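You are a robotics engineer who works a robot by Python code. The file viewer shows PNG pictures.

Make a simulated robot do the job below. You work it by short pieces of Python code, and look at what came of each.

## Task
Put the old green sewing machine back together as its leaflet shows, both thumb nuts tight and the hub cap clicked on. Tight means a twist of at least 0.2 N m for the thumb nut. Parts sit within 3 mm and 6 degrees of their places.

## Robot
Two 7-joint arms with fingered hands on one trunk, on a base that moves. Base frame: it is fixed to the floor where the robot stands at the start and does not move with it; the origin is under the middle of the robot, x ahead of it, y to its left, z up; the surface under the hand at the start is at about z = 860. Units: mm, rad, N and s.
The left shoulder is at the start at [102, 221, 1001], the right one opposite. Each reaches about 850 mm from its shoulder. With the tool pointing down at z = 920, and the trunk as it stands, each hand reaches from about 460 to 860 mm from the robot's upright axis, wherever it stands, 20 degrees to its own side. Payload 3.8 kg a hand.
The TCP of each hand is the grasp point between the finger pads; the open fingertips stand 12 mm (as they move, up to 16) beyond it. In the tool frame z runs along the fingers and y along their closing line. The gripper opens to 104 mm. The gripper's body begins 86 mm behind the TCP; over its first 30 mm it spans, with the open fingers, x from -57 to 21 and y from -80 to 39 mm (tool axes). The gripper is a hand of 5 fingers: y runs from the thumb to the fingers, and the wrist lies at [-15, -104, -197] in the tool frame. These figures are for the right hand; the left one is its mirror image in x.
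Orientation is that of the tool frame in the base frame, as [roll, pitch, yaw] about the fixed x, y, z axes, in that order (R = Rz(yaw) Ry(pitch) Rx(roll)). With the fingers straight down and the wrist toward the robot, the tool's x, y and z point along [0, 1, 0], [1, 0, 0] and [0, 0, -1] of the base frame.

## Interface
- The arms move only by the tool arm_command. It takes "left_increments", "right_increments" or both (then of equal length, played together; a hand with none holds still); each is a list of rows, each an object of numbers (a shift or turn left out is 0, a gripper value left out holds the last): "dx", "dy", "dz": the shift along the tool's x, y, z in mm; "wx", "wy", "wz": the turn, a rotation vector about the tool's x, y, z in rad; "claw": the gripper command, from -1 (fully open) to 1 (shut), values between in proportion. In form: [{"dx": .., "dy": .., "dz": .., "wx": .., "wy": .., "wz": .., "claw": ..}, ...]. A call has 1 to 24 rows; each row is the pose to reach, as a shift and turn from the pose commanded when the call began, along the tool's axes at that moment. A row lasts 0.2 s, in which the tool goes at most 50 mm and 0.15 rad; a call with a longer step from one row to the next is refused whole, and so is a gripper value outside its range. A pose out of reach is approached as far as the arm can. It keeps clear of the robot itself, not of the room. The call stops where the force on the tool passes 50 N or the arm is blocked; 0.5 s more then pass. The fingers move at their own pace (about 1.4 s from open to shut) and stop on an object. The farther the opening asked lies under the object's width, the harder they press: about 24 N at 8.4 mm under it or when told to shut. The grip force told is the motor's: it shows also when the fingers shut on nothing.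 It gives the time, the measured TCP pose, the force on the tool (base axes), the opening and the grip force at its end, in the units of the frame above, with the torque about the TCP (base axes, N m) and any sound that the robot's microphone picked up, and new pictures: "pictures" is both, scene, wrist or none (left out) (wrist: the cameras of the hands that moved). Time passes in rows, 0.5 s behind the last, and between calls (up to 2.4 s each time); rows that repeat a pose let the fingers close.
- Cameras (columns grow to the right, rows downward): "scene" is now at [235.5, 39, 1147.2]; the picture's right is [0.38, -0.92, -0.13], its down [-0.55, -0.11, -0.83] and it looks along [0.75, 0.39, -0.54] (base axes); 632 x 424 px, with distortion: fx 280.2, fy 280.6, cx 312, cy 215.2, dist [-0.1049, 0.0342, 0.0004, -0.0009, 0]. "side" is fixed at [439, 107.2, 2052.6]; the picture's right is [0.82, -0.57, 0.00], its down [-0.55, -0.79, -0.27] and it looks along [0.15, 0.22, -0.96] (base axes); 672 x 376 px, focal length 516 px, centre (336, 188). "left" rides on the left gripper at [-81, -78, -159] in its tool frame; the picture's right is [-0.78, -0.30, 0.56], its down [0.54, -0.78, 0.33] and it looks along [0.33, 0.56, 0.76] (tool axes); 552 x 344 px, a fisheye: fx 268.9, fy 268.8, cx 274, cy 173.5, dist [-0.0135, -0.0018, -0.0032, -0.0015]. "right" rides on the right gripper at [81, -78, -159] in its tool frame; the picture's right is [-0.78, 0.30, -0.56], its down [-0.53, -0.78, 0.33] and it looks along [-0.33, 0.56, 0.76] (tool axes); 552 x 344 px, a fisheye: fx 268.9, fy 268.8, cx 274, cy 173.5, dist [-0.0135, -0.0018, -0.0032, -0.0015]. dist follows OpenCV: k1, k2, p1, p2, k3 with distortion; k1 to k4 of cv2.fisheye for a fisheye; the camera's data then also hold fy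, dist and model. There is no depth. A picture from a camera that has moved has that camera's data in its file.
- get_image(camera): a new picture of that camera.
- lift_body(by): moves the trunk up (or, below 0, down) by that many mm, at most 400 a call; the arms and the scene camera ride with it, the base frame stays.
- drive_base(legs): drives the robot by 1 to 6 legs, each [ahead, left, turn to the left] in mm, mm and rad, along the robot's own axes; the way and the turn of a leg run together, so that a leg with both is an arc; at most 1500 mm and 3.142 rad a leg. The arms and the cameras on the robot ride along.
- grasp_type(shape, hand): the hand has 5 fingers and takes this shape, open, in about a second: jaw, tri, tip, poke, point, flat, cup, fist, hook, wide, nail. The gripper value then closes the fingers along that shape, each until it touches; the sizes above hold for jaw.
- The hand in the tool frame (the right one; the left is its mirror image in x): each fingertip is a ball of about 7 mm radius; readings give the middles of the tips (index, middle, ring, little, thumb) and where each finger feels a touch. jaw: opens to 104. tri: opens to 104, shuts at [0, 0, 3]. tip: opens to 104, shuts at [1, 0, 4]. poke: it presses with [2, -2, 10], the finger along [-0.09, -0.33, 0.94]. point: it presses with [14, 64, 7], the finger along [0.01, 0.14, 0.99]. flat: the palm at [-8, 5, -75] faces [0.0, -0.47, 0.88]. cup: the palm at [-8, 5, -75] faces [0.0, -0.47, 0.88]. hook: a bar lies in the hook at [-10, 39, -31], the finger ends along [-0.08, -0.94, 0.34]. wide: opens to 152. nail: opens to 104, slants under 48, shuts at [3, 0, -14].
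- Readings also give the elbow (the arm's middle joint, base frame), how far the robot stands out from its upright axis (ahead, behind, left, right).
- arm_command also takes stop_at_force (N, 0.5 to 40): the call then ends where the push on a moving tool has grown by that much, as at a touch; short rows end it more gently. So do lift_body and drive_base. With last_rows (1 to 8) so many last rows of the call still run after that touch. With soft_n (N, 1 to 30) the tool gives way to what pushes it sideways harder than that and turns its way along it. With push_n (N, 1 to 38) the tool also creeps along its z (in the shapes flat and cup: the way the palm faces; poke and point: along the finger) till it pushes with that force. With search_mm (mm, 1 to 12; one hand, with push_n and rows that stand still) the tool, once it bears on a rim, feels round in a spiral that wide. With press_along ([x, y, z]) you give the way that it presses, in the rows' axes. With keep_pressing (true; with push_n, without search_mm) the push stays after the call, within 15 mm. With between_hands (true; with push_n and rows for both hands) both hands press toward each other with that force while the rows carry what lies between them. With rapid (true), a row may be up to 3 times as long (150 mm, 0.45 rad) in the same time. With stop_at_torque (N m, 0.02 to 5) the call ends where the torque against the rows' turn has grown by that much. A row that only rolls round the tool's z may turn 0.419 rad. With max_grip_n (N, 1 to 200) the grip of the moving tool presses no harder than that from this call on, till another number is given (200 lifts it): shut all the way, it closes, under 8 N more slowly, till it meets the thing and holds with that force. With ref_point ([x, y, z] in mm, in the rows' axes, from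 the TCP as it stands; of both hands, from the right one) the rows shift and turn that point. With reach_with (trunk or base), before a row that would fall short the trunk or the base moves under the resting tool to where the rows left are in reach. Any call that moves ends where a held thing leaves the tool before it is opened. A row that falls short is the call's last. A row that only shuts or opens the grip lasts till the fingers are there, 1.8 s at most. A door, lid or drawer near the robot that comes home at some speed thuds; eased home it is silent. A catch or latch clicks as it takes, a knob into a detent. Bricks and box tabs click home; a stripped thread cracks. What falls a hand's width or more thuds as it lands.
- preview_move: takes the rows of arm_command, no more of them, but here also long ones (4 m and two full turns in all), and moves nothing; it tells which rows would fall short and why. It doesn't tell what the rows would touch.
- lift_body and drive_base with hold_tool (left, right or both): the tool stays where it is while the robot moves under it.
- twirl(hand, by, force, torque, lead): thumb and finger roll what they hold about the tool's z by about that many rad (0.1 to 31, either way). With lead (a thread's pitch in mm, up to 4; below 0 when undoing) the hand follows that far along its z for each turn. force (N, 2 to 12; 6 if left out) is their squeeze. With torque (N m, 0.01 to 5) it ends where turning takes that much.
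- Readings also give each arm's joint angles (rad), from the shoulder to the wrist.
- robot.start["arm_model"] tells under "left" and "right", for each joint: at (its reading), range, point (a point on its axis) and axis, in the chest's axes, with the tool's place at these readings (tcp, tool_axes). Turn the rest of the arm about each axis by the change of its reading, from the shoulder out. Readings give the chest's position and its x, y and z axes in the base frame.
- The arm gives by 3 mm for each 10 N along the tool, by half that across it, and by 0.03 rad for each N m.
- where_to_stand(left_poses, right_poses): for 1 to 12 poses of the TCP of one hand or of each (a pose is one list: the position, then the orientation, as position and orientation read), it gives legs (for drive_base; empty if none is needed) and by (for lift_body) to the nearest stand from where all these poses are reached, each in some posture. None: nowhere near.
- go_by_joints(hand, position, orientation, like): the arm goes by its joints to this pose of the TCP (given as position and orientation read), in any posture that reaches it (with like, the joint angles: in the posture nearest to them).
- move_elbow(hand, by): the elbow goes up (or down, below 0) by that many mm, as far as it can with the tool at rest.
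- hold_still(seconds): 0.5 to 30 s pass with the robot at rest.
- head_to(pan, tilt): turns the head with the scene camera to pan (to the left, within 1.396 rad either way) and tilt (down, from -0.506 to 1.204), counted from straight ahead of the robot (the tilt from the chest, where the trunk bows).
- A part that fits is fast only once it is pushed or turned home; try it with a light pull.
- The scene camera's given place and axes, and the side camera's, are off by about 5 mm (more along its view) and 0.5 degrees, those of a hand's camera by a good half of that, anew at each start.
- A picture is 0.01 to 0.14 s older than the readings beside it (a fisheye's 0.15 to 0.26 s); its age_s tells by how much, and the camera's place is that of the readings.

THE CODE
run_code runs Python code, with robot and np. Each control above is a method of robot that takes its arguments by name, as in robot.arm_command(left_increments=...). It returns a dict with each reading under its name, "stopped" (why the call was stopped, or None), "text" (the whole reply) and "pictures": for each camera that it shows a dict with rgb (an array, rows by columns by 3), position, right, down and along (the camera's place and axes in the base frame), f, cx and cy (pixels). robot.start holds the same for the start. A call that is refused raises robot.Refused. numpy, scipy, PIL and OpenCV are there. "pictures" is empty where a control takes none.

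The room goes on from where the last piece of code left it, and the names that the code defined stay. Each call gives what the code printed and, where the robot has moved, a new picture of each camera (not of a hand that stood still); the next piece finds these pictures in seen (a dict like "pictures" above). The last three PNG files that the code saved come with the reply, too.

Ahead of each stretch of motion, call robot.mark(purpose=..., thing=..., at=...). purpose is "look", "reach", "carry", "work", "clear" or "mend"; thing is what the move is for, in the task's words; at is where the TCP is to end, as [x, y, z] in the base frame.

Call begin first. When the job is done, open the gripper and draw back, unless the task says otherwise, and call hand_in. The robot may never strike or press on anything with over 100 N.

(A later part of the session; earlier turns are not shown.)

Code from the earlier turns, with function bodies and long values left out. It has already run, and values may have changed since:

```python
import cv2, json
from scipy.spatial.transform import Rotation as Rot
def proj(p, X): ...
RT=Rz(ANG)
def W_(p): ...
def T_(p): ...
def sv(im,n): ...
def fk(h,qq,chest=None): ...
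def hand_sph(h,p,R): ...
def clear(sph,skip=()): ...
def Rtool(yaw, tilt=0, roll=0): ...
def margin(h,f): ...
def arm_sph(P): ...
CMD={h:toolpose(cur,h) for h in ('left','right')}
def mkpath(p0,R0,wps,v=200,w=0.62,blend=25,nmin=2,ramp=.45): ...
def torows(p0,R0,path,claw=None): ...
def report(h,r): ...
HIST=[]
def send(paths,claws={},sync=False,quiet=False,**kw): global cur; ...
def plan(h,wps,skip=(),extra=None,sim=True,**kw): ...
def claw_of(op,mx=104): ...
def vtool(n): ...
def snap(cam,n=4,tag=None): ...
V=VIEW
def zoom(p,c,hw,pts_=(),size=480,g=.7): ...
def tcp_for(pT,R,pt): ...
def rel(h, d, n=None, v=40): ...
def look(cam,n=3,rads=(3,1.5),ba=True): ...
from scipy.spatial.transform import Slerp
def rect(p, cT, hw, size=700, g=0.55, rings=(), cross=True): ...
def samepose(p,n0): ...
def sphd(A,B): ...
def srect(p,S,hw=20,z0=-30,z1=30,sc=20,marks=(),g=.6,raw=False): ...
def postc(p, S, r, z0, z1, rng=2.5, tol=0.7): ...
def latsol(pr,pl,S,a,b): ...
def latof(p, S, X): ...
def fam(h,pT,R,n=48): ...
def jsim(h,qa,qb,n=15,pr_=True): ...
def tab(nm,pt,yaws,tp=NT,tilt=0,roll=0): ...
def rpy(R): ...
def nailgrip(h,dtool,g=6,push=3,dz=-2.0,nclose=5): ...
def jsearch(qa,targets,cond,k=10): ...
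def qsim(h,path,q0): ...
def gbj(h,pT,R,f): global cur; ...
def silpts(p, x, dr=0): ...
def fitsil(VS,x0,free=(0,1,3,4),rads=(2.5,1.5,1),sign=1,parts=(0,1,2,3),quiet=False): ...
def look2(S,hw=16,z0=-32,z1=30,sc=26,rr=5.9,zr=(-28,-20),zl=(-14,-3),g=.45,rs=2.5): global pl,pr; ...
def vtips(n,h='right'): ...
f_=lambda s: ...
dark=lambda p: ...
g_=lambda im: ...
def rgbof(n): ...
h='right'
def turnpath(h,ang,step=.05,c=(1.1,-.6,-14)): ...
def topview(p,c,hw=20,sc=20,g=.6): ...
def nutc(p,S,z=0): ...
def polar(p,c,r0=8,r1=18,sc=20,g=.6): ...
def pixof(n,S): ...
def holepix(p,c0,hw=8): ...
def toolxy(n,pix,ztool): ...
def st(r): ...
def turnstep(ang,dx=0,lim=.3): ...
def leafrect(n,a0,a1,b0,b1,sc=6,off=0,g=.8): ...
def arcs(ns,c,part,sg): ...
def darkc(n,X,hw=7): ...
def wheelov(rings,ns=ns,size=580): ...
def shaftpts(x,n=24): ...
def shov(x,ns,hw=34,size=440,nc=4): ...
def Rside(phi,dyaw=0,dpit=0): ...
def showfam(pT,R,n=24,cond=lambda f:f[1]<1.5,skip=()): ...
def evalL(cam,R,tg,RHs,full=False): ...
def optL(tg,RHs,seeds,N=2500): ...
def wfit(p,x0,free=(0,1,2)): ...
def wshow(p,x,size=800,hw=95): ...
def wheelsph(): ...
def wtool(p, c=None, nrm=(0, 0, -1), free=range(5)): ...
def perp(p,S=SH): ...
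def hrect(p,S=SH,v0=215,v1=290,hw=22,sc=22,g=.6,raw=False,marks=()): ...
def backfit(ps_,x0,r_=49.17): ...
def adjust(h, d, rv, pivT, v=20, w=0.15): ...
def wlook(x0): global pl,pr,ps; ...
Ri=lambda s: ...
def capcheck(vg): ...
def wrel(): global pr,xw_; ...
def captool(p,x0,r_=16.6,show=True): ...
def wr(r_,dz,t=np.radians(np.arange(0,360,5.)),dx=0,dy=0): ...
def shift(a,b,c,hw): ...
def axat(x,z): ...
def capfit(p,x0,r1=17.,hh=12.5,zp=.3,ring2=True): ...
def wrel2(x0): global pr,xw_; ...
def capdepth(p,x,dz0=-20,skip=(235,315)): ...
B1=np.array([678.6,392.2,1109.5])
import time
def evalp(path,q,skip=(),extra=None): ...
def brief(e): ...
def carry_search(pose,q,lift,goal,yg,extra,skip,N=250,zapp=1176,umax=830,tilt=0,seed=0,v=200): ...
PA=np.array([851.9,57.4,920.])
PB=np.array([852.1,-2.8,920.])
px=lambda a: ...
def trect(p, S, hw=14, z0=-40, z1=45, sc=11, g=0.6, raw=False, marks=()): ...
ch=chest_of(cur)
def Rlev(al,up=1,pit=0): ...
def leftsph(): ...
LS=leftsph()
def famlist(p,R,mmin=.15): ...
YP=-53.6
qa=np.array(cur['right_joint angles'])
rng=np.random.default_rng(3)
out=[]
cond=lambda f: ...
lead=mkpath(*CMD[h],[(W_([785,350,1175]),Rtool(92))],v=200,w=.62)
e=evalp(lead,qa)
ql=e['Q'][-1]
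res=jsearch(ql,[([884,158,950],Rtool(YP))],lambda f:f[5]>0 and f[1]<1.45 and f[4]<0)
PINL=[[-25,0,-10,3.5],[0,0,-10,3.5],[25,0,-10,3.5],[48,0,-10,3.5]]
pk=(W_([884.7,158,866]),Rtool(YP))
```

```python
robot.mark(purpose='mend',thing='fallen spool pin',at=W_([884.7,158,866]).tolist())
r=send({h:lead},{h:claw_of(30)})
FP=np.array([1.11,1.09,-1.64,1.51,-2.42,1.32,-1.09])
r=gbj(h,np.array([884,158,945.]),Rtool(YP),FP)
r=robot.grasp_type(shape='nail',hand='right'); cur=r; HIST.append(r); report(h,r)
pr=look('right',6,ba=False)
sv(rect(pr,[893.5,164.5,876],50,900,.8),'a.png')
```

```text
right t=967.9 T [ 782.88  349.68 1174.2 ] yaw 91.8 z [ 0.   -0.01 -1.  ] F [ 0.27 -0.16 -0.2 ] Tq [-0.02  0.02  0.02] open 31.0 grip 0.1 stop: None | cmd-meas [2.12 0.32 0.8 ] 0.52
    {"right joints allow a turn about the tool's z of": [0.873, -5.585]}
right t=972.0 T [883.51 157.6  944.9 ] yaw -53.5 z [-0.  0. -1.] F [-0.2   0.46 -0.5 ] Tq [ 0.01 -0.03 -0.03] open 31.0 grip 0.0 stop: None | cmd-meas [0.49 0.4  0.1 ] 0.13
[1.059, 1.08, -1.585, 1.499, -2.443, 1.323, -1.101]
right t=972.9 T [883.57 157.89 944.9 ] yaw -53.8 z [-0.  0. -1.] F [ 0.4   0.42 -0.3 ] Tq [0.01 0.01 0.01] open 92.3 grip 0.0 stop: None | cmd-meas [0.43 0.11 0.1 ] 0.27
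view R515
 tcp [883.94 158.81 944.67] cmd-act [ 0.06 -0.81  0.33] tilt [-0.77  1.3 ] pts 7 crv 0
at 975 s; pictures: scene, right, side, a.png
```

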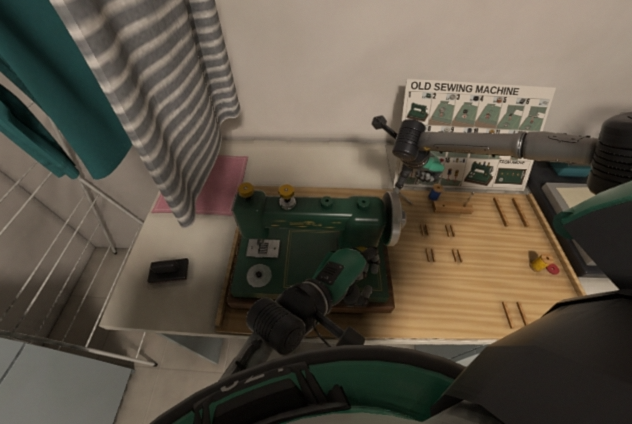

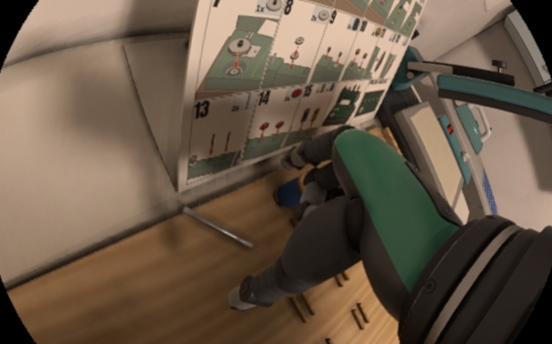

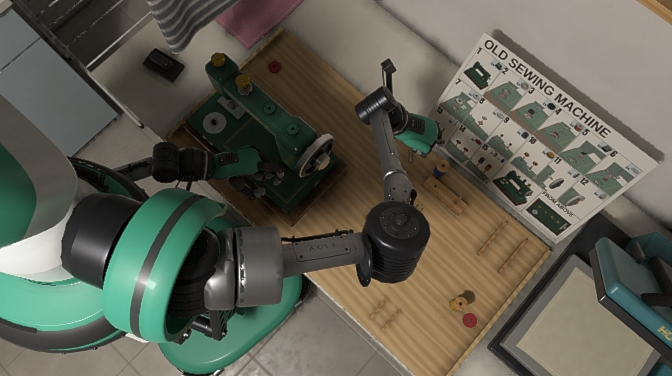

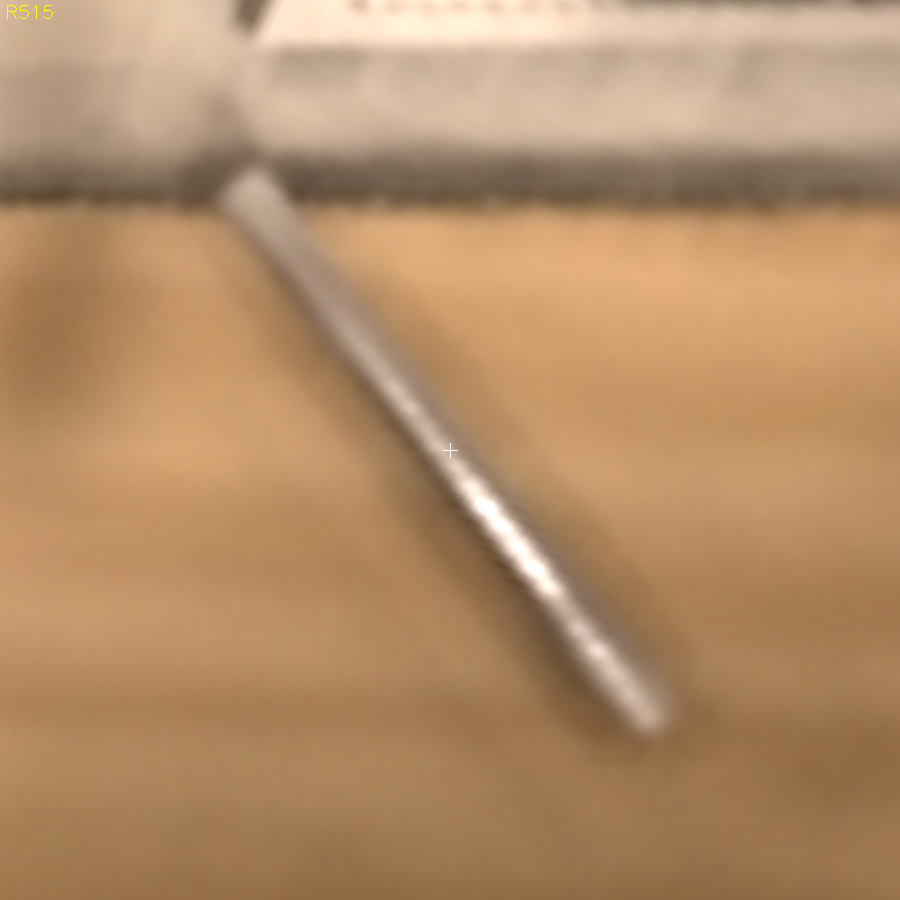

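```python
pa=snap('right',20); V['R515']['rgb']=pa['rgb']; p=V['R515']
e1=proj(p,W_([863.5,142.5,876])[None])[0]; e2=proj(p,W_([922,186.5,876])[None])[0]
sv(np.hstack([zoom(p,e1,14,size=580,g=.8),zoom(p,e2,14,size=580,g=.8),zoom(p,[222,135],42,size=580,g=.9)]),'a.png')
sv(np.hstack([srect(V['R504'],PB,10,15,40,28),srect(V['R208'],PA,10,15,40,28),srect(V['R208'],PB,10,15,40,28)]),'b.png')
```

```text
view R516
at 981 s; pictures: a.png, b.png
```

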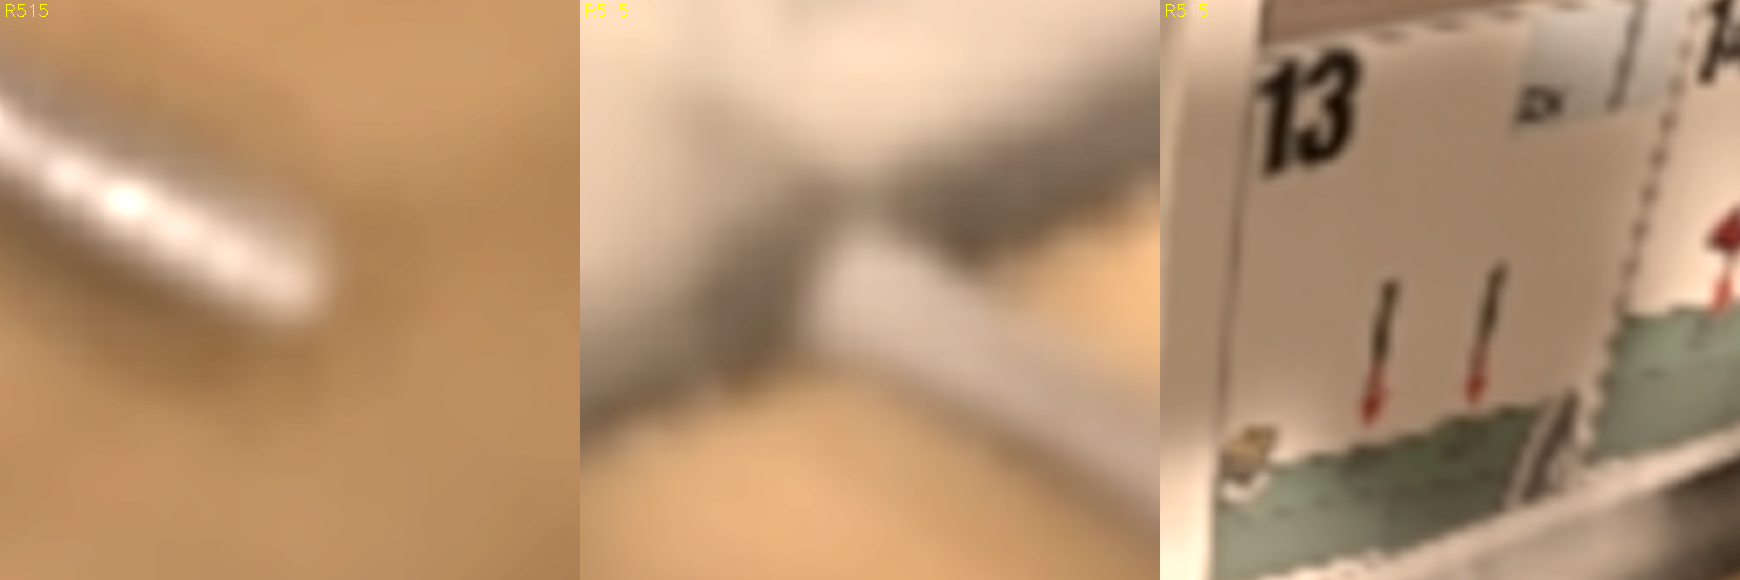

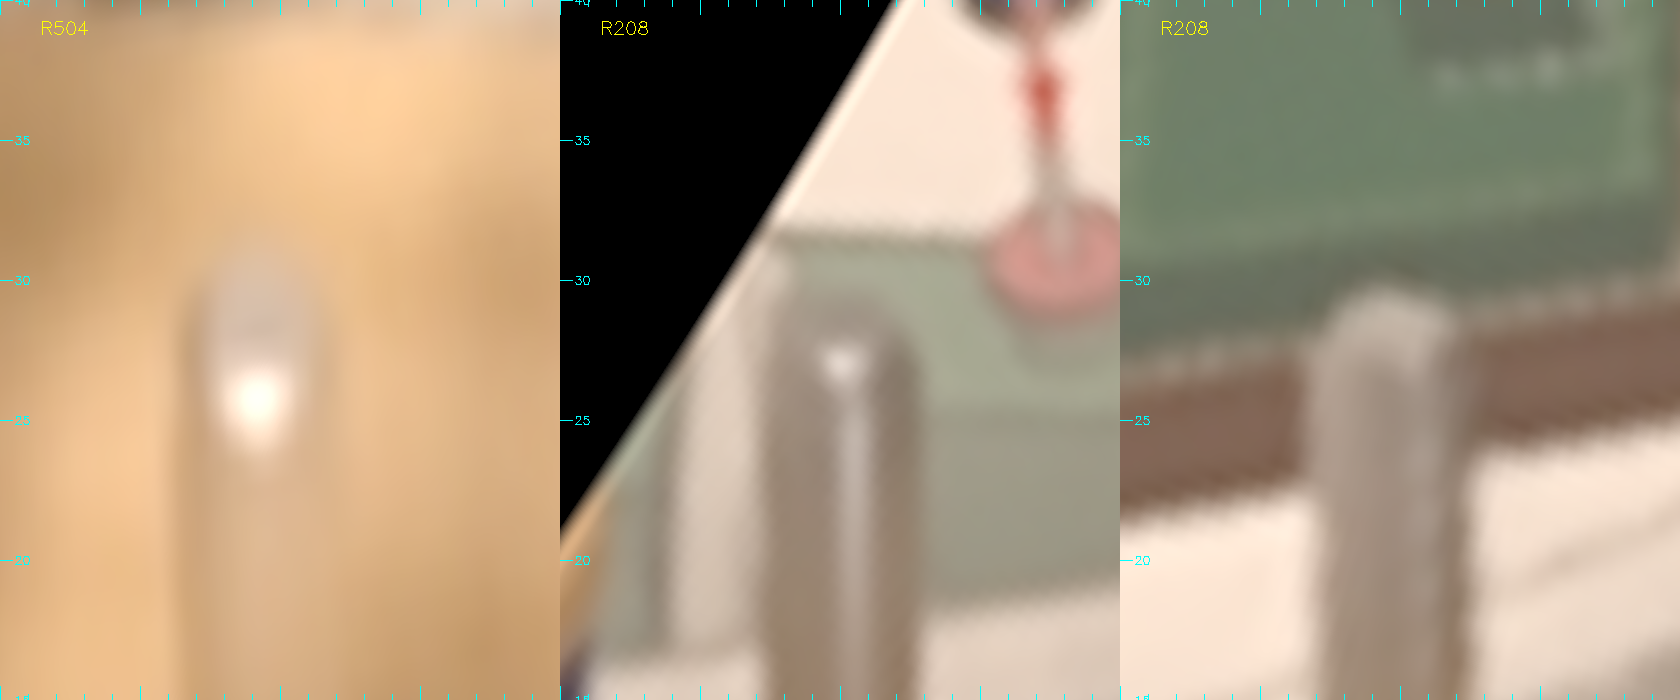

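```python
t_,R_=vtool('R515'); PG=np.array([884.0,158.0,873+5.5]); RP=Rtool(-53.2)
off=T_(CMD[h][0]-t_); tgt=tcp_for(PG,RP,np.array([.8,-.8,-7]))+off; print(tgt)
path=plan(h,[([tgt[0],tgt[1],915],RP),(tgt,RP)],skip=('table',),v=50)
r=send({h:path},{h:claw_of(17)}); print(r['right_fingertips'],r['right_joint angles'])
pr=look('right',8,ba=False); t_,R_=vtool(pr['name'])
sv(rect(pr,[893.5,164.5,876],50,900,.8),'a.png'); sv(zoom(pr,[245,205],65,[t_+R_@np.array([[x,-.8,T_(t_)[2]-876] for x in range(-30,50,5)]).T.T@np.eye(3) if False else np.array([t_+R_@np.array([x,-.8,T_(t_)[2]-876]) for x in range(-30,55,5)])],size=1000,g=.6),'b.png')
```

```text
[883.9  156.07 871.83]
 sim right rows 10 ik True hand (25.8, 'bspool', 18, 8) arm (37.4, 'wheel', 10, 9) jmargin 0.37 elbow [ 607.   61. 1267.] q [ 0.96  0.95 -1.63  1.28 -2.49  1.17 -1.05]
 preview: every row is in reach
right t=985.6 T [883.39 156.19 872.6 ] yaw -53.3 z [-0.  0. -1.] F [0.  0.  0.4] Tq [-0.01 -0.04 -0.01] open 16.2 grip 0.0 stop: None | cmd-meas [ 0.51 -0.11 -0.77] 0.15
    {"right joints allow a turn about the tool's z of": [1.047, -2.443]}
[[2.7, 15.6, -13.9], [-9.4, -4.1, -46.7], [-25.2, -7.1, -56.5], [-37.4, -7.6, -61.5], [2.9, -15.7, -14.1]] [0.955, 0.948, -1.618, 1.285, -2.491, 1.176, -1.052]
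view R517
 tcp [883.32 156.15 872.65] cmd-act [ 0.58 -0.08 -0.82] tilt [-1.07  0.78] pts 5 crv 0
at 986 s; pictures: scene, right, side, a.png, b.png
```

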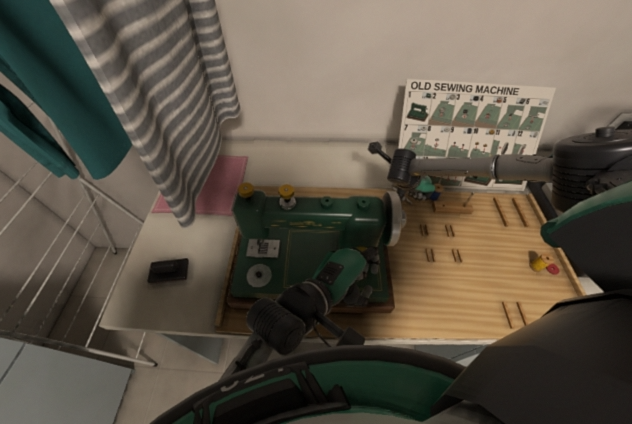

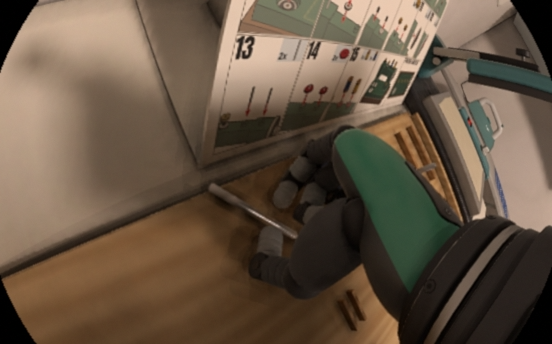

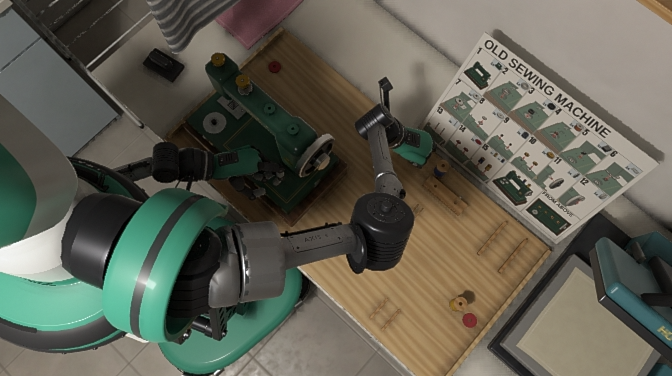

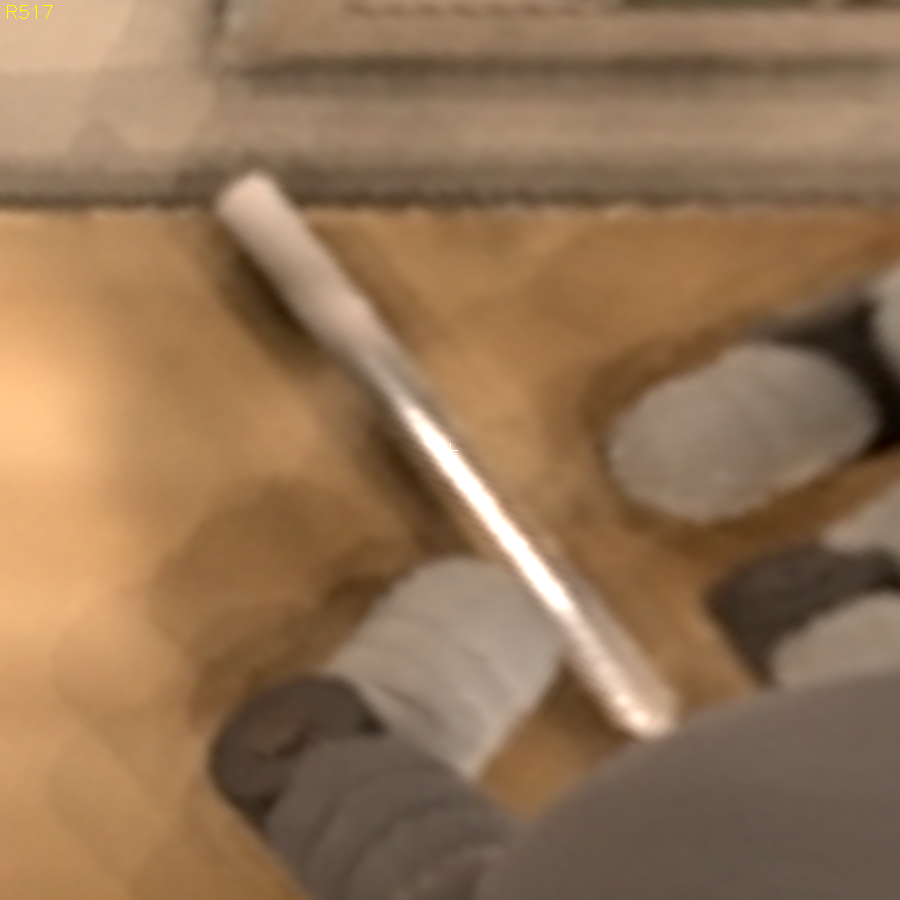

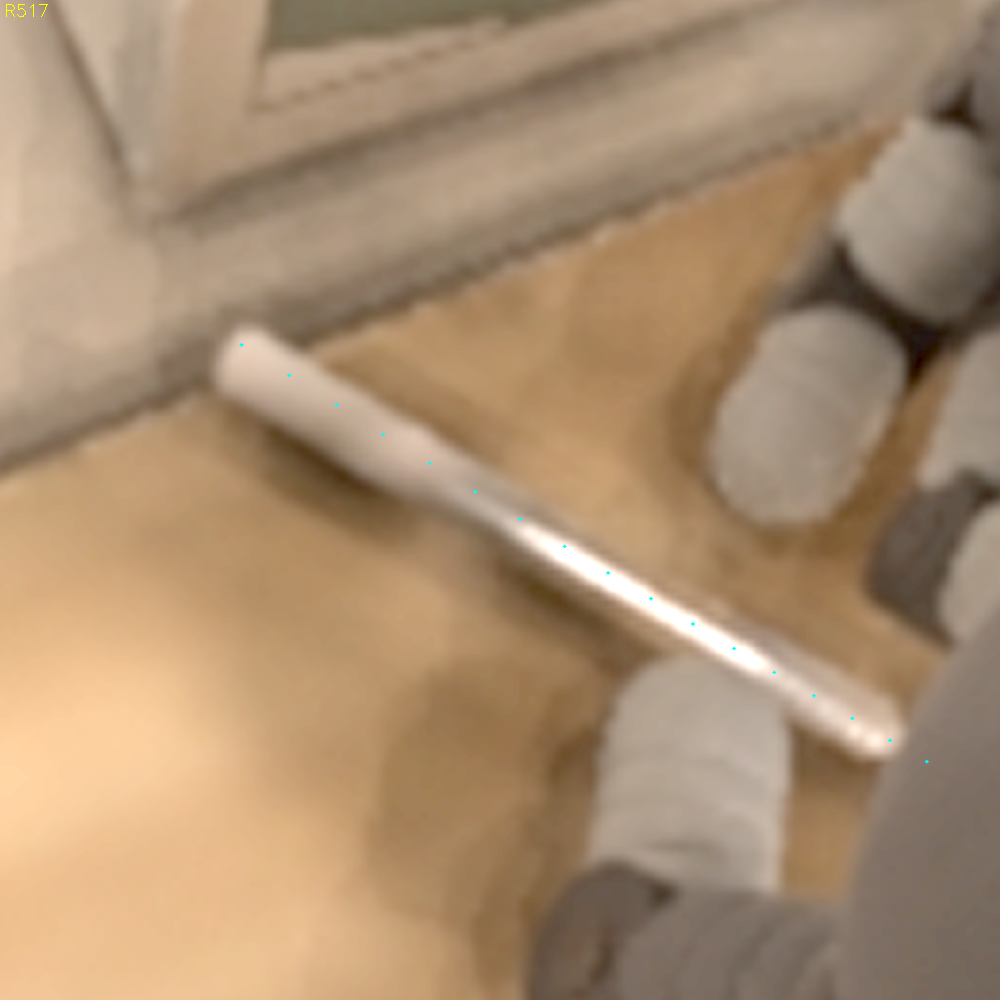

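```python
r=nailgrip(h,[0,0],g=6,push=3,dz=-3.5); print(r.get('right_touch'))
pr=look('right',6,ba=False); t_,R_=vtool(pr['name'])
sv(zoom(pr,[245,200],65,[np.array([t_+R_@np.array([x,-.8,-10]) for x in range(-30,55,5)])],size=1000,g=.6),'b.png')
```

```text
right t=987.0 T [885.31 156.06 865.1 ] yaw -53.3 z [ 0.  0. -1.] F [0.65 0.16 3.2 ] Tq [ 0.01 -0.02  0.03] open 17.3 grip 0.0 stop: None | cmd-meas [-1.41  0.01  3.23] 0.25
    {'left_mean force': [-0.02, -0.03, 0.17], 'right_mean force': [0.18, 0.18, 1.56], 'right_touch': [[5.4, 16.5, -7.0], None, None, None, [2.0, -14.8, -6.7]], "right joints allow a turn about the tool's z of": [1.047, -2.269]}
right t=988.5 T [885.11 156.1  865.2 ] yaw -53.3 z [ 0.  0. -1.] F [-0.54 -1.01  2.  ] Tq [-0.   -0.05  0.01] open 2.4 grip 5.6 stop: None | cmd-meas [-1.21 -0.03 -1.3 ] 0.16
    {'left_mean force': [0.24, 0.01, 0.03], 'right_mean force': [1.0, -0.68, 3.2], 'right_touch': [[3.9, 5.5, -9.4], None, None, None, [2.1, -4.3, -11.2]], "right joints allow a turn about the tool's z of": [0.873, -2.269]}
[3.9, 6.3, -14.0] [2.9, -9.7, -16.5]
[[3.9, 5.5, -9.4], None, None, None, [2.1, -4.3, -11.2]]
view R518
 tcp [883.75 156.41 865.37] cmd-act [ 0.15 -0.34 -1.47] tilt [1.08 0.35] pts 4 crv 0
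at 988 s; pictures: scene, right, side, b.png
```

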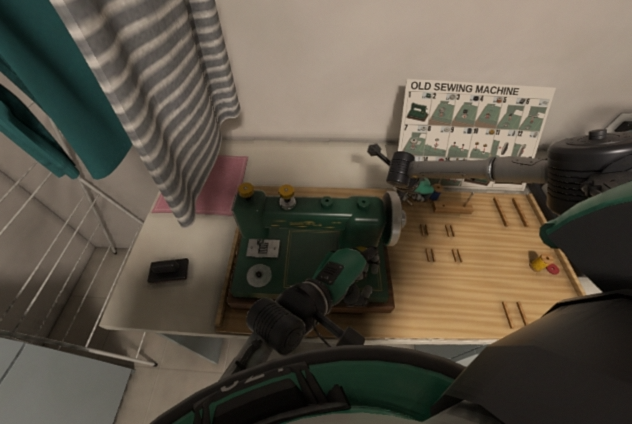

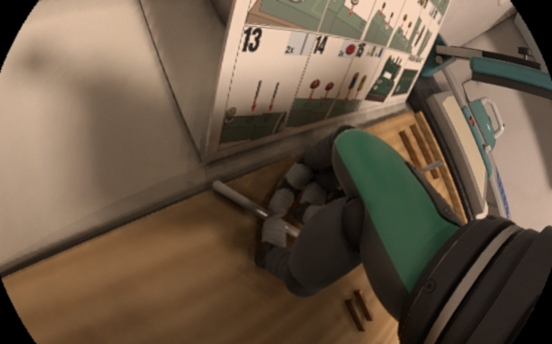

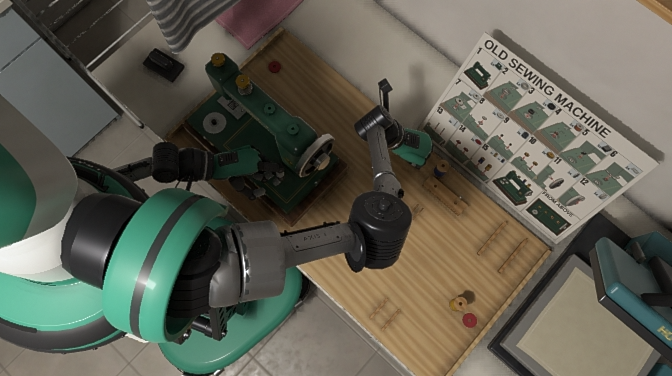

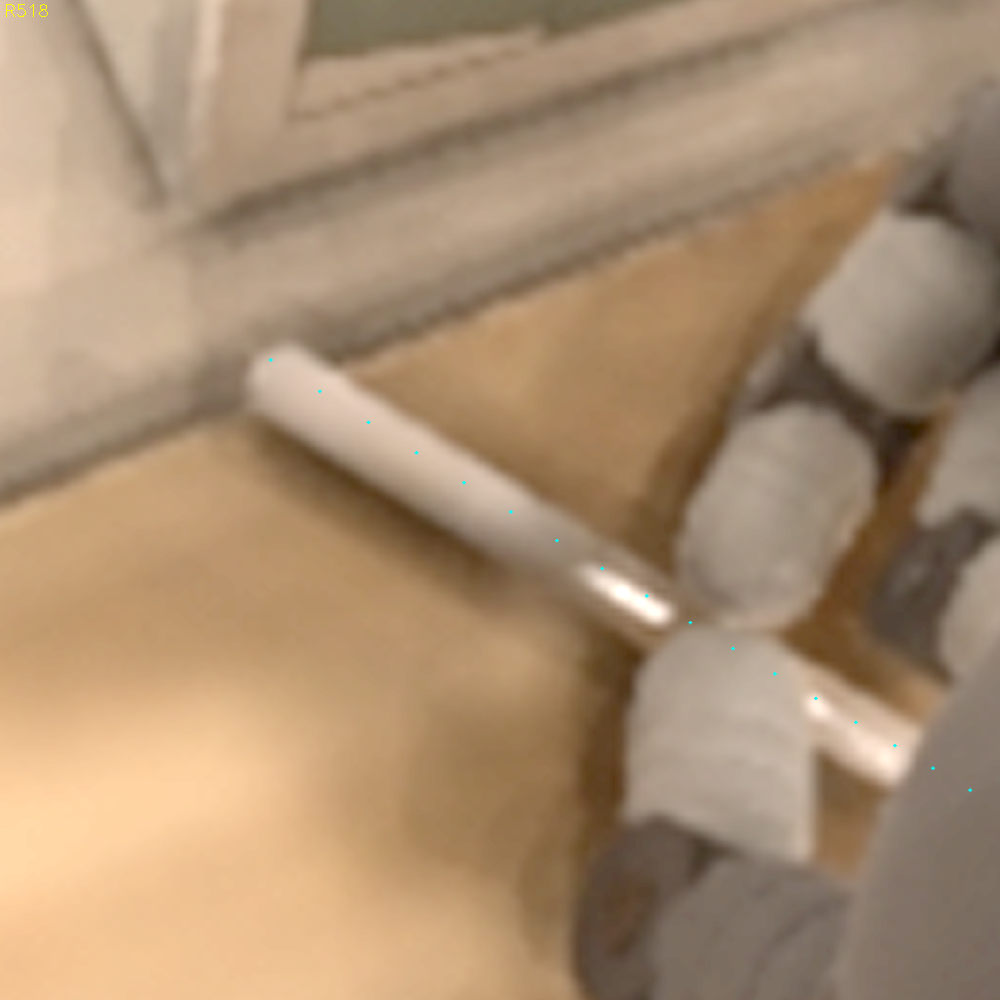

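```python
robot.mark(purpose='carry',thing='spool pin',at=W_(B1+[0,-10,40]).tolist())
r=send({h:rel(h,[0,0,24],4)},{}); print(r['right_fingertips'],r.get('right_touch'))
pr=look('right',6,ba=False); t_,R_=vtool(pr['name'])
sv(zoom(pr,[245,200],65,[np.array([t_+R_@np.array([x,-.8,-10]) for x in range(-30,55,5)])],size=1000,g=.6),'b.png')
```

```text
right t=989.7 T [882.65 156.97 887.8 ] yaw -53.3 z [ 0.  0. -1.] F [ 0.27  1.17 -0.1 ] Tq [-0.02 -0.02 -0.02] open 1.6 grip 6.1 stop: None | cmd-meas [ 1.26 -0.9   0.1 ] 0.18
    {'right_touch': [[2.5, 1.1, -10.7], None, None, None, [2.9, -4.1, -10.3]], "right joints allow a turn about the tool's z of": [1.047, -1.222]}
[[4.1, 6.1, -14.2], [-8.3, -2.2, -58.7], [-25.5, -6.6, -65.4], [-36.6, -6.3, -70.6], [3.7, -9.3, -16.9]] [[2.5, 1.1, -10.7], None, None, None, [2.9, -4.1, -10.3]]
view R519
 tcp [883.13 157.07 888.12] cmd-act [ 0.77 -1.   -0.22] tilt [0.32 1.33] pts 4 crv 0
at 990 s; pictures: scene, right, side, b.png
```

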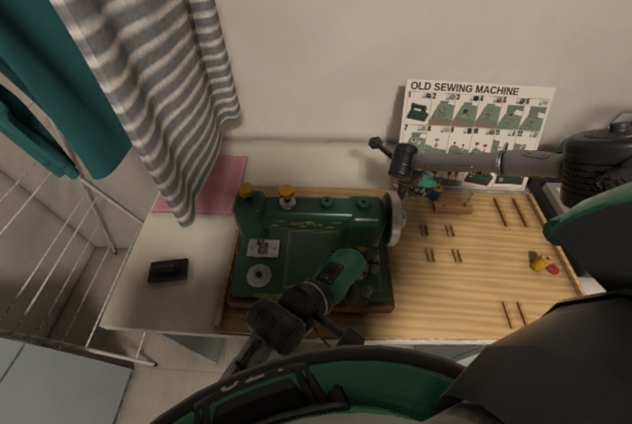

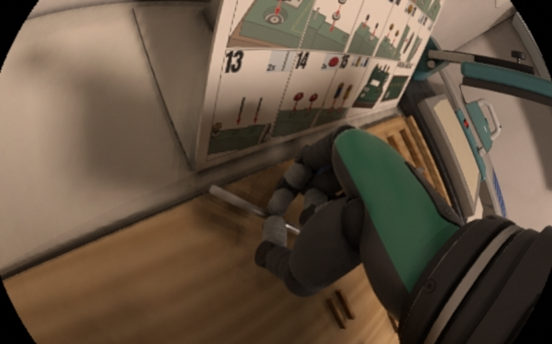

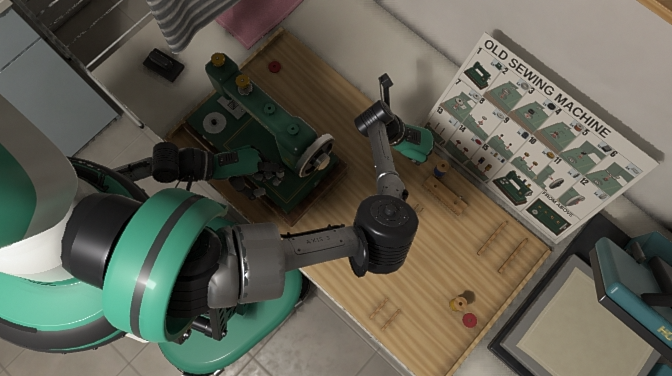

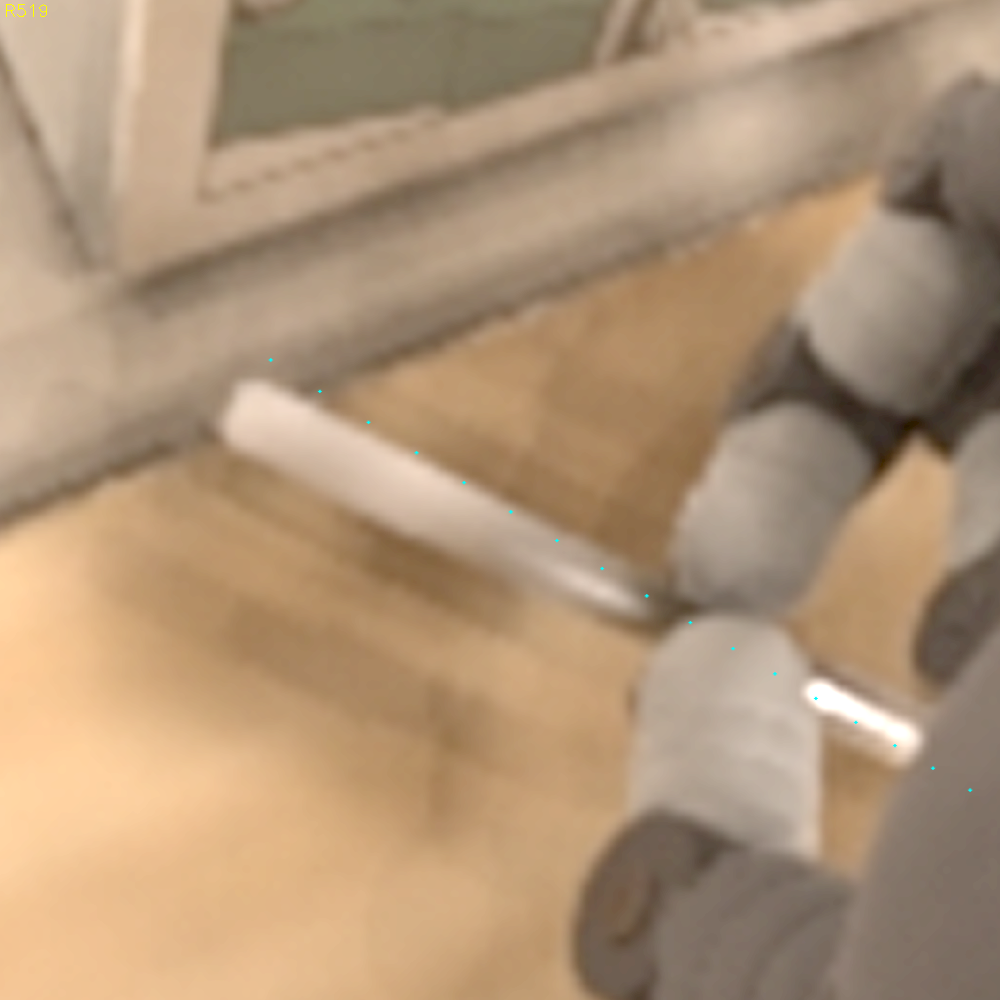

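```python
def xrect(p,y0=-1.5,z0=-10.3,x0=-25,x1=60,hw=10,sc=18,g=.7,raw=False):
    # view of the pin along tool x; rows = offset across the line of sight
    t_,R_=vtool(p['name']); cpos=R_.T@(p['position']-t_); d=np.array([y0,z0])-cpos[1:]; d/=np.linalg.norm(d); e=np.array([0,d[1],-d[0]])
    xs=np.arange(x1,x0,-1/sc); s=np.arange(hw,-hw,-1/sc); X=np.array([0,y0,z0])+xs[None,:,None]*np.array([1.,0,0])+s[:,None,None]*e; uv=proj(p,t_+X@R_.T).astype(np.float32)
    im=cv2.remap(p['rgb'].astype(np.float32),uv[...,0],uv[...,1],cv2.INTER_CUBIC).clip(0,255)
    if raw: return xs,s,im,e
    im=(255*(im/max(np.percentile(im,99.5),1)).clip(0,1)**g).astype(np.uint8).copy()
    for k in range(-hw,hw+1):
        y=int(round((hw-k)*sc)); cv2.line(im,(0,y),(14 if k%5==0 else 6,y),(0,255,255),1)
    for k in range(int(x0),int(x1)+1,5): x=int(round((x1-k)*sc)); cv2.line(im,(x,0),(x,12),(0,255,255),1); cv2.putText(im,str(k),(x-10,26),0,.4,(0,255,255),1)
    for m in (-3,3):
        y=int(round((hw-m)*sc))
        for x in range(0,im.shape[1],14): cv2.line(im,(x,y),(x+3,y),(255,0,0),1)
    cv2.putText(im,p['name'],(40,50),0,.6,(255,255,0),1); return im
p2_=snap('right',6)
sv(np.vstack([xrect(V[n]) for n in ('R518','R519',p2_['name'])]),'a.png'); print(xrect(p2_,raw=True)[3])
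pd=snap('side',8); ps=snap('scene',8); pl=snap('left',8); samepose(pl,'L429')
C=[893,164,899]; sv(np.hstack([rect(q_,C,60,590,.8) for q_ in (pd,ps,pl)]),'b.png')
```

```text
view R520
[ 0.    0.89 -0.46]
view D521
view S522
view L523
at 990 s; pictures: a.png, b.png
```

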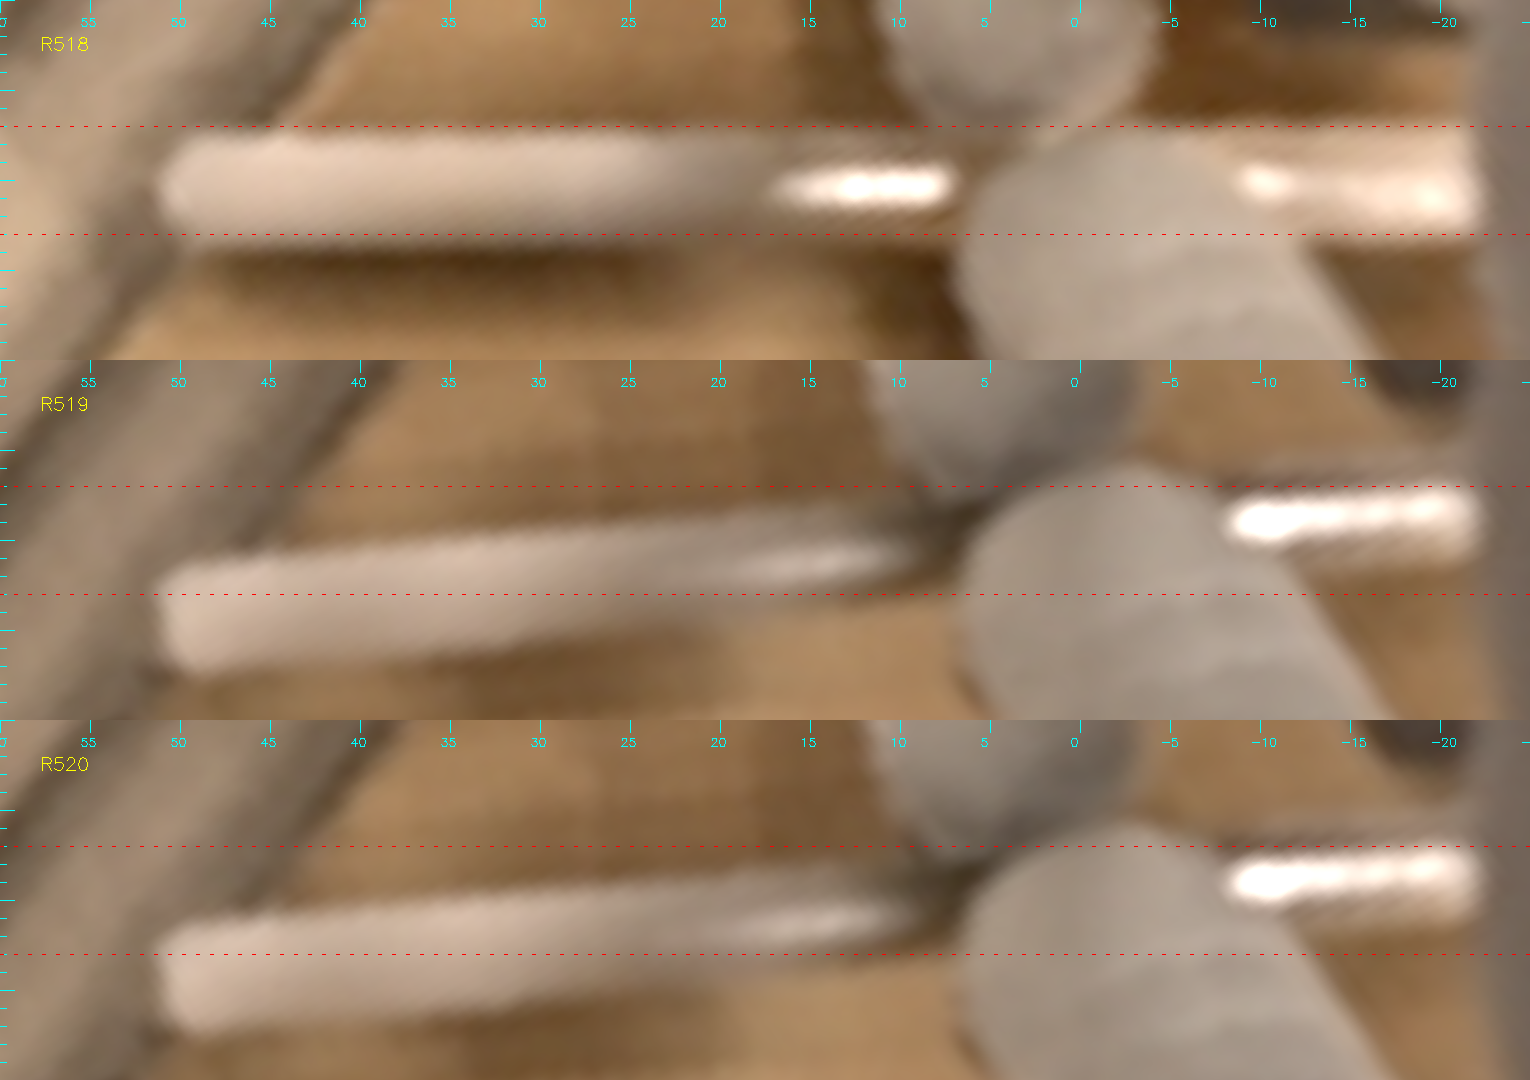

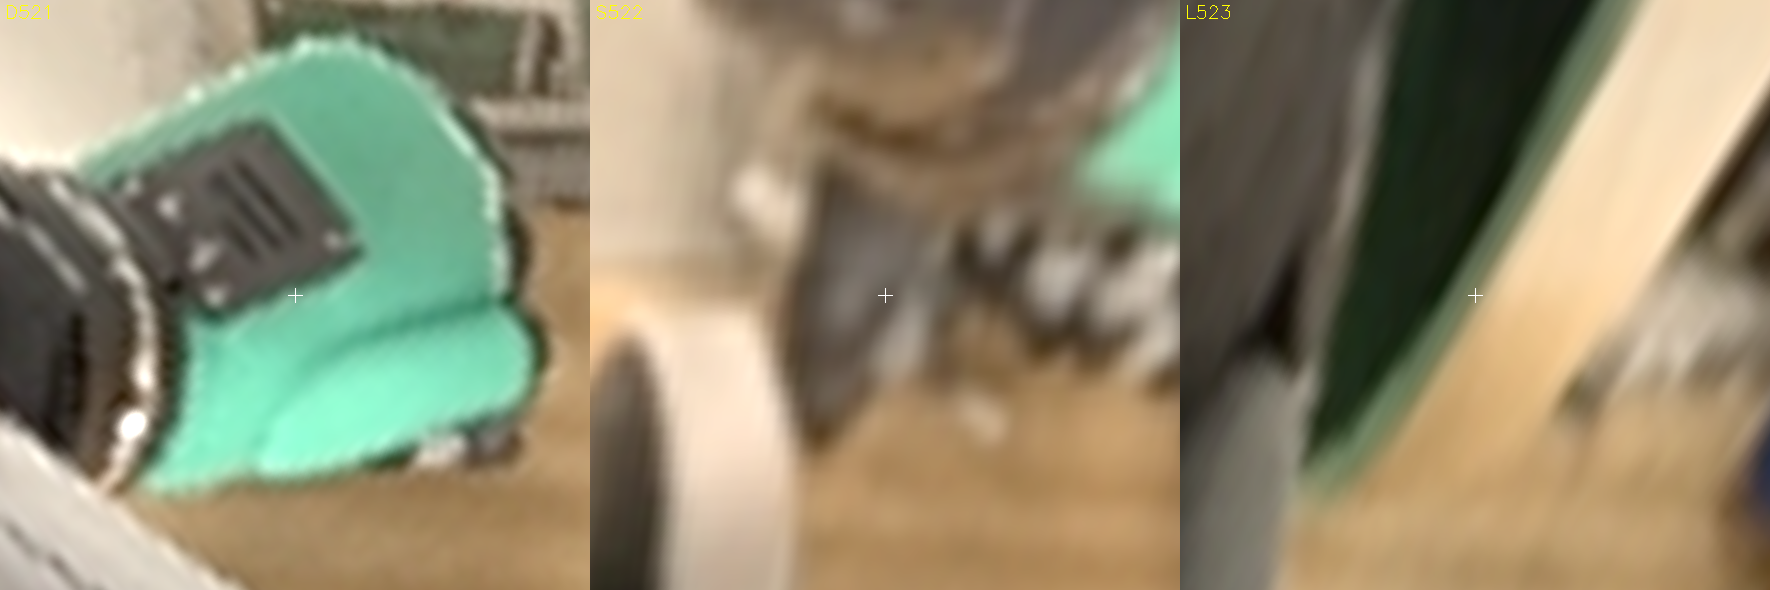

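```python
PINL=[[-25,0,-10,3.5],[0,-1,-10,3.5],[25,-3,-8,3.5],[49,-4,-6,3.5]]
qk=np.array(cur['right_joint angles']); pk=CMD[h]; pT=T_(pk[0]); rng=np.random.default_rng(5); out=[]
def rperturb(R,sd,rng): return Rot.from_rotvec(rng.normal(0,sd,3)).as_matrix()@R
t0=time.time()
for al in (92,100):
  RI=Rlev(al,-1); g=tcp_for(B1+[0,0,14],RI,np.array([51,-4,-7.])); S_=Slerp([0,1],Rot.from_matrix([pk[1],RI])); out=[]
  for i in range(350):
    w0=pT+[rng.uniform(-25,0),rng.uniform(-10,20),rng.uniform(50,110)]; s0=rng.uniform(0,.15)
    m1=np.array([rng.uniform(800,880),rng.uniform(170,330),rng.uniform(1020,1170)]); s1=rng.uniform(.3,.65)
    m2=np.array([rng.uniform(740,830),rng.uniform(320,420),rng.uniform(1160,1210)]); s2=rng.uniform(.7,1)
    wp=[(w0,S_(s0).as_matrix()),(m1,rperturb(S_(s1).as_matrix(),.25,rng)),(m2,rperturb(S_(s2).as_matrix(),.12,rng)),(g+[18,-3,12],RI),(g,RI)]
    path=mkpath(*pk,[(W_(a),b) for a,b in wp],v=180,w=.62,blend=25,ramp=.5)
    Q,ok,mg,ca,stp=qsim(h,path,qk)
    if not ok or mg<.15 or ca<25: continue
    e=evalp(path[2:-2],Q[1],('table',),PINL)
    out.append((stp*3+max(0,.35-mg)*4+max(0,22-e['hc'][0])/8+len(path)/15+max(0,Q[:,1].max()-1.35)*4,wp,brief(e),path,round(mg,2),ca))
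  out.sort(key=lambda a:a[0]); print(al,len(out),g.round(1),time.time()-t0)
  for c,wp,e,path,mg,ca in out[:3]: print(round(c,2),[a.round().tolist() for a,b in wp],e,len(path),mg,ca)
  globals()['OUT%d'%al]=out
```

```text
92 12 [ 674.4  399.1 1174.5] 83.30274963378906
2.81 [[876.0, 169.0, 987.0], [846.0, 249.0, 1045.0], [747.0, 332.0, 1196.0], [692.0, 396.0, 1186.0], [674.0, 399.0, 1174.0]] {'Q': [0.79, 1.22, -1.13, 1.65, -0.27, 1.46, -0.29], 'ok': True, 'mg': 0.17, 'ca': 71.4, 'stp': 0.12, 'hc': (25.1, 'boss1', 31), 'q2': 1.22, 'n': 22} 26 0.17 39.9
2.84 [[881.0, 170.0, 945.0], [821.0, 188.0, 1161.0], [752.0, 406.0, 1160.0], [692.0, 396.0, 1186.0], [674.0, 399.0, 1174.0]] {'Q': [0.8, 1.21, -1.13, 1.65, -0.28, 1.46, -0.28], 'ok': True, 'mg': 0.17, 'ca': 75.5, 'stp': 0.13, 'hc': (23.2, 'boss1', 31), 'q2': 1.28, 'n': 22} 26 0.17 40.5
2.87 [[881.0, 172.0, 938.0], [860.0, 303.0, 1092.0], [749.0, 370.0, 1179.0], [692.0, 396.0, 1186.0], [674.0, 399.0, 1174.0]] {'Q': [0.66, 1.19, -0.95, 1.65, -0.34, 1.48, -0.22], 'ok': True, 'mg': 0.16, 'ca': 70.5, 'stp': 0.15, 'hc': (24.2, 'boss1', 31), 'q2': 1.19, 'n': 21} 25 0.16 39.7
100 1 [ 673.4  398.4 1174.5] 175.3416407108307
2.59 [[870.0, 147.0, 957.0], [800.0, 329.0, 1092.0], [754.0, 326.0, 1200.0], [691.0, 395.0, 1186.0], [673.0, 398.0, 1174.0]] {'Q': [0.87, 1.14, -1.18, 1.54, -0.31, 1.61, -0.27], 'ok': True, 'mg': 0.23, 'ca': 61.3, 'stp': 0.12, 'hc': (25.9, 'boss1', 31), 'q2': 1.2, 'n': 22} 26 0.23 39.8
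at 990 s; pictures: none, as the robot has not moved
```

```python
path=OUT100[0][3]
idx=np.unique(np.linspace(0,len(path)-1,24).round().astype(int))
pv=robot.preview_move(right_increments=torows(*CMD[h],[path[i] for i in idx])); print(pv['text'].split('\n')[0][:300])
Q=qsim(h,path,qk)[0]; print([round(margin(h,q),2) for q in Q]); print(min(sphd(hand_sph(h,p,R),LS) for p,R in path), min(sphd(arm_sph(fk(h,q,ch)[2]),LS) for q in Q))
assert 'every row' in pv['text']
robot.mark(purpose='carry',thing='spool pin',at=W_([673.4,398.4,1150]).tolist())
r=send({h:path},{}); print(r['right_fingertips'],r.get('right_touch'),r.get('heard'),r['right_joint angles'])
pr=look('right',8,ba=False); pl=snap('left',8); samepose(pl,'L429'); ps=snap('scene',8)
sv(xrect(pr),'a.png'); sv(np.hstack([srect(p_,B1,25,-15,100,9,g=.6) for p_ in (pr,pl,ps)]),'b.png')
```

```text
every row is in reach
[np.float64(0.39), np.float64(0.43), np.float64(0.5), np.float64(0.6), np.float64(0.55), np.float64(0.51), np.float64(0.47), np.float64(0.45), np.float64(0.44), np.float64(0.43), np.float64(0.42), np.float64(0.38), np.float64(0.34), np.float64(0.3), np.float64(0.27), np.float64(0.25), np.float64(0.23), np.float64(0.23), np.float64(0.23), np.float64(0.25), np.float64(0.27), np.float64(0.31), np.float64(0.35), np.float64(0.4), np.float64(0.43), np.float64(0.45)]
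82.49312537645062 179.7315958905351
right t=992.7 T [ 789.56  328.98 1116.  ] yaw -112.4 z [-0.32  0.78 -0.54] F [-0.56  1.15  0.4 ] Tq [-0.01 -0.01  0.01] open 1.0 grip 5.9 stop: None | cmd-meas [-0.1  -0.37  0.6 ] 0.12
    {'right_touch': [[2.4, 0.5, -8.8], None, None, None, [2.0, -4.8, -11.1]], "right joints allow a turn about the tool's z of": [1.222, -1.571]}
right t=995.8 T [ 672.24  397.59 1175.2 ] yaw -170.0 z [-0.17  0.98 -0.  ] F [ 0.23 -0.36  0.2 ] Tq [ 0.03 -0.03 -0.01] open 0.9 grip 5.7 stop: None | cmd-meas [ 1.2   0.81 -0.7 ] 0.39
    {'right_touch': [[1.3, 1.2, -8.9], None, None, None, [2.2, -4.5, -11.1]], "right joints allow a turn about the tool's z of": [3.665, -2.269]}
[[4.1, 6.1, -14.2], [-8.3, -2.2, -58.7], [-25.0, -4.2, -64.9], [-36.6, -6.3, -70.6], [3.7, -9.3, -16.9]] [[1.3, 1.2, -8.9], None, None, None, [2.2, -4.5, -11.1]] None [0.838, 1.157, -1.189, 1.616, -0.293, 1.555, -0.278]
view R524
 tcp [ 671.76  398.36 1175.36] cmd-act [ 1.69  0.04 -0.86] tilt [-174.52  984.65] pts 0 crv 13
view L525
view S526
at 996 s; pictures: scene, right, side, a.png, b.png
```

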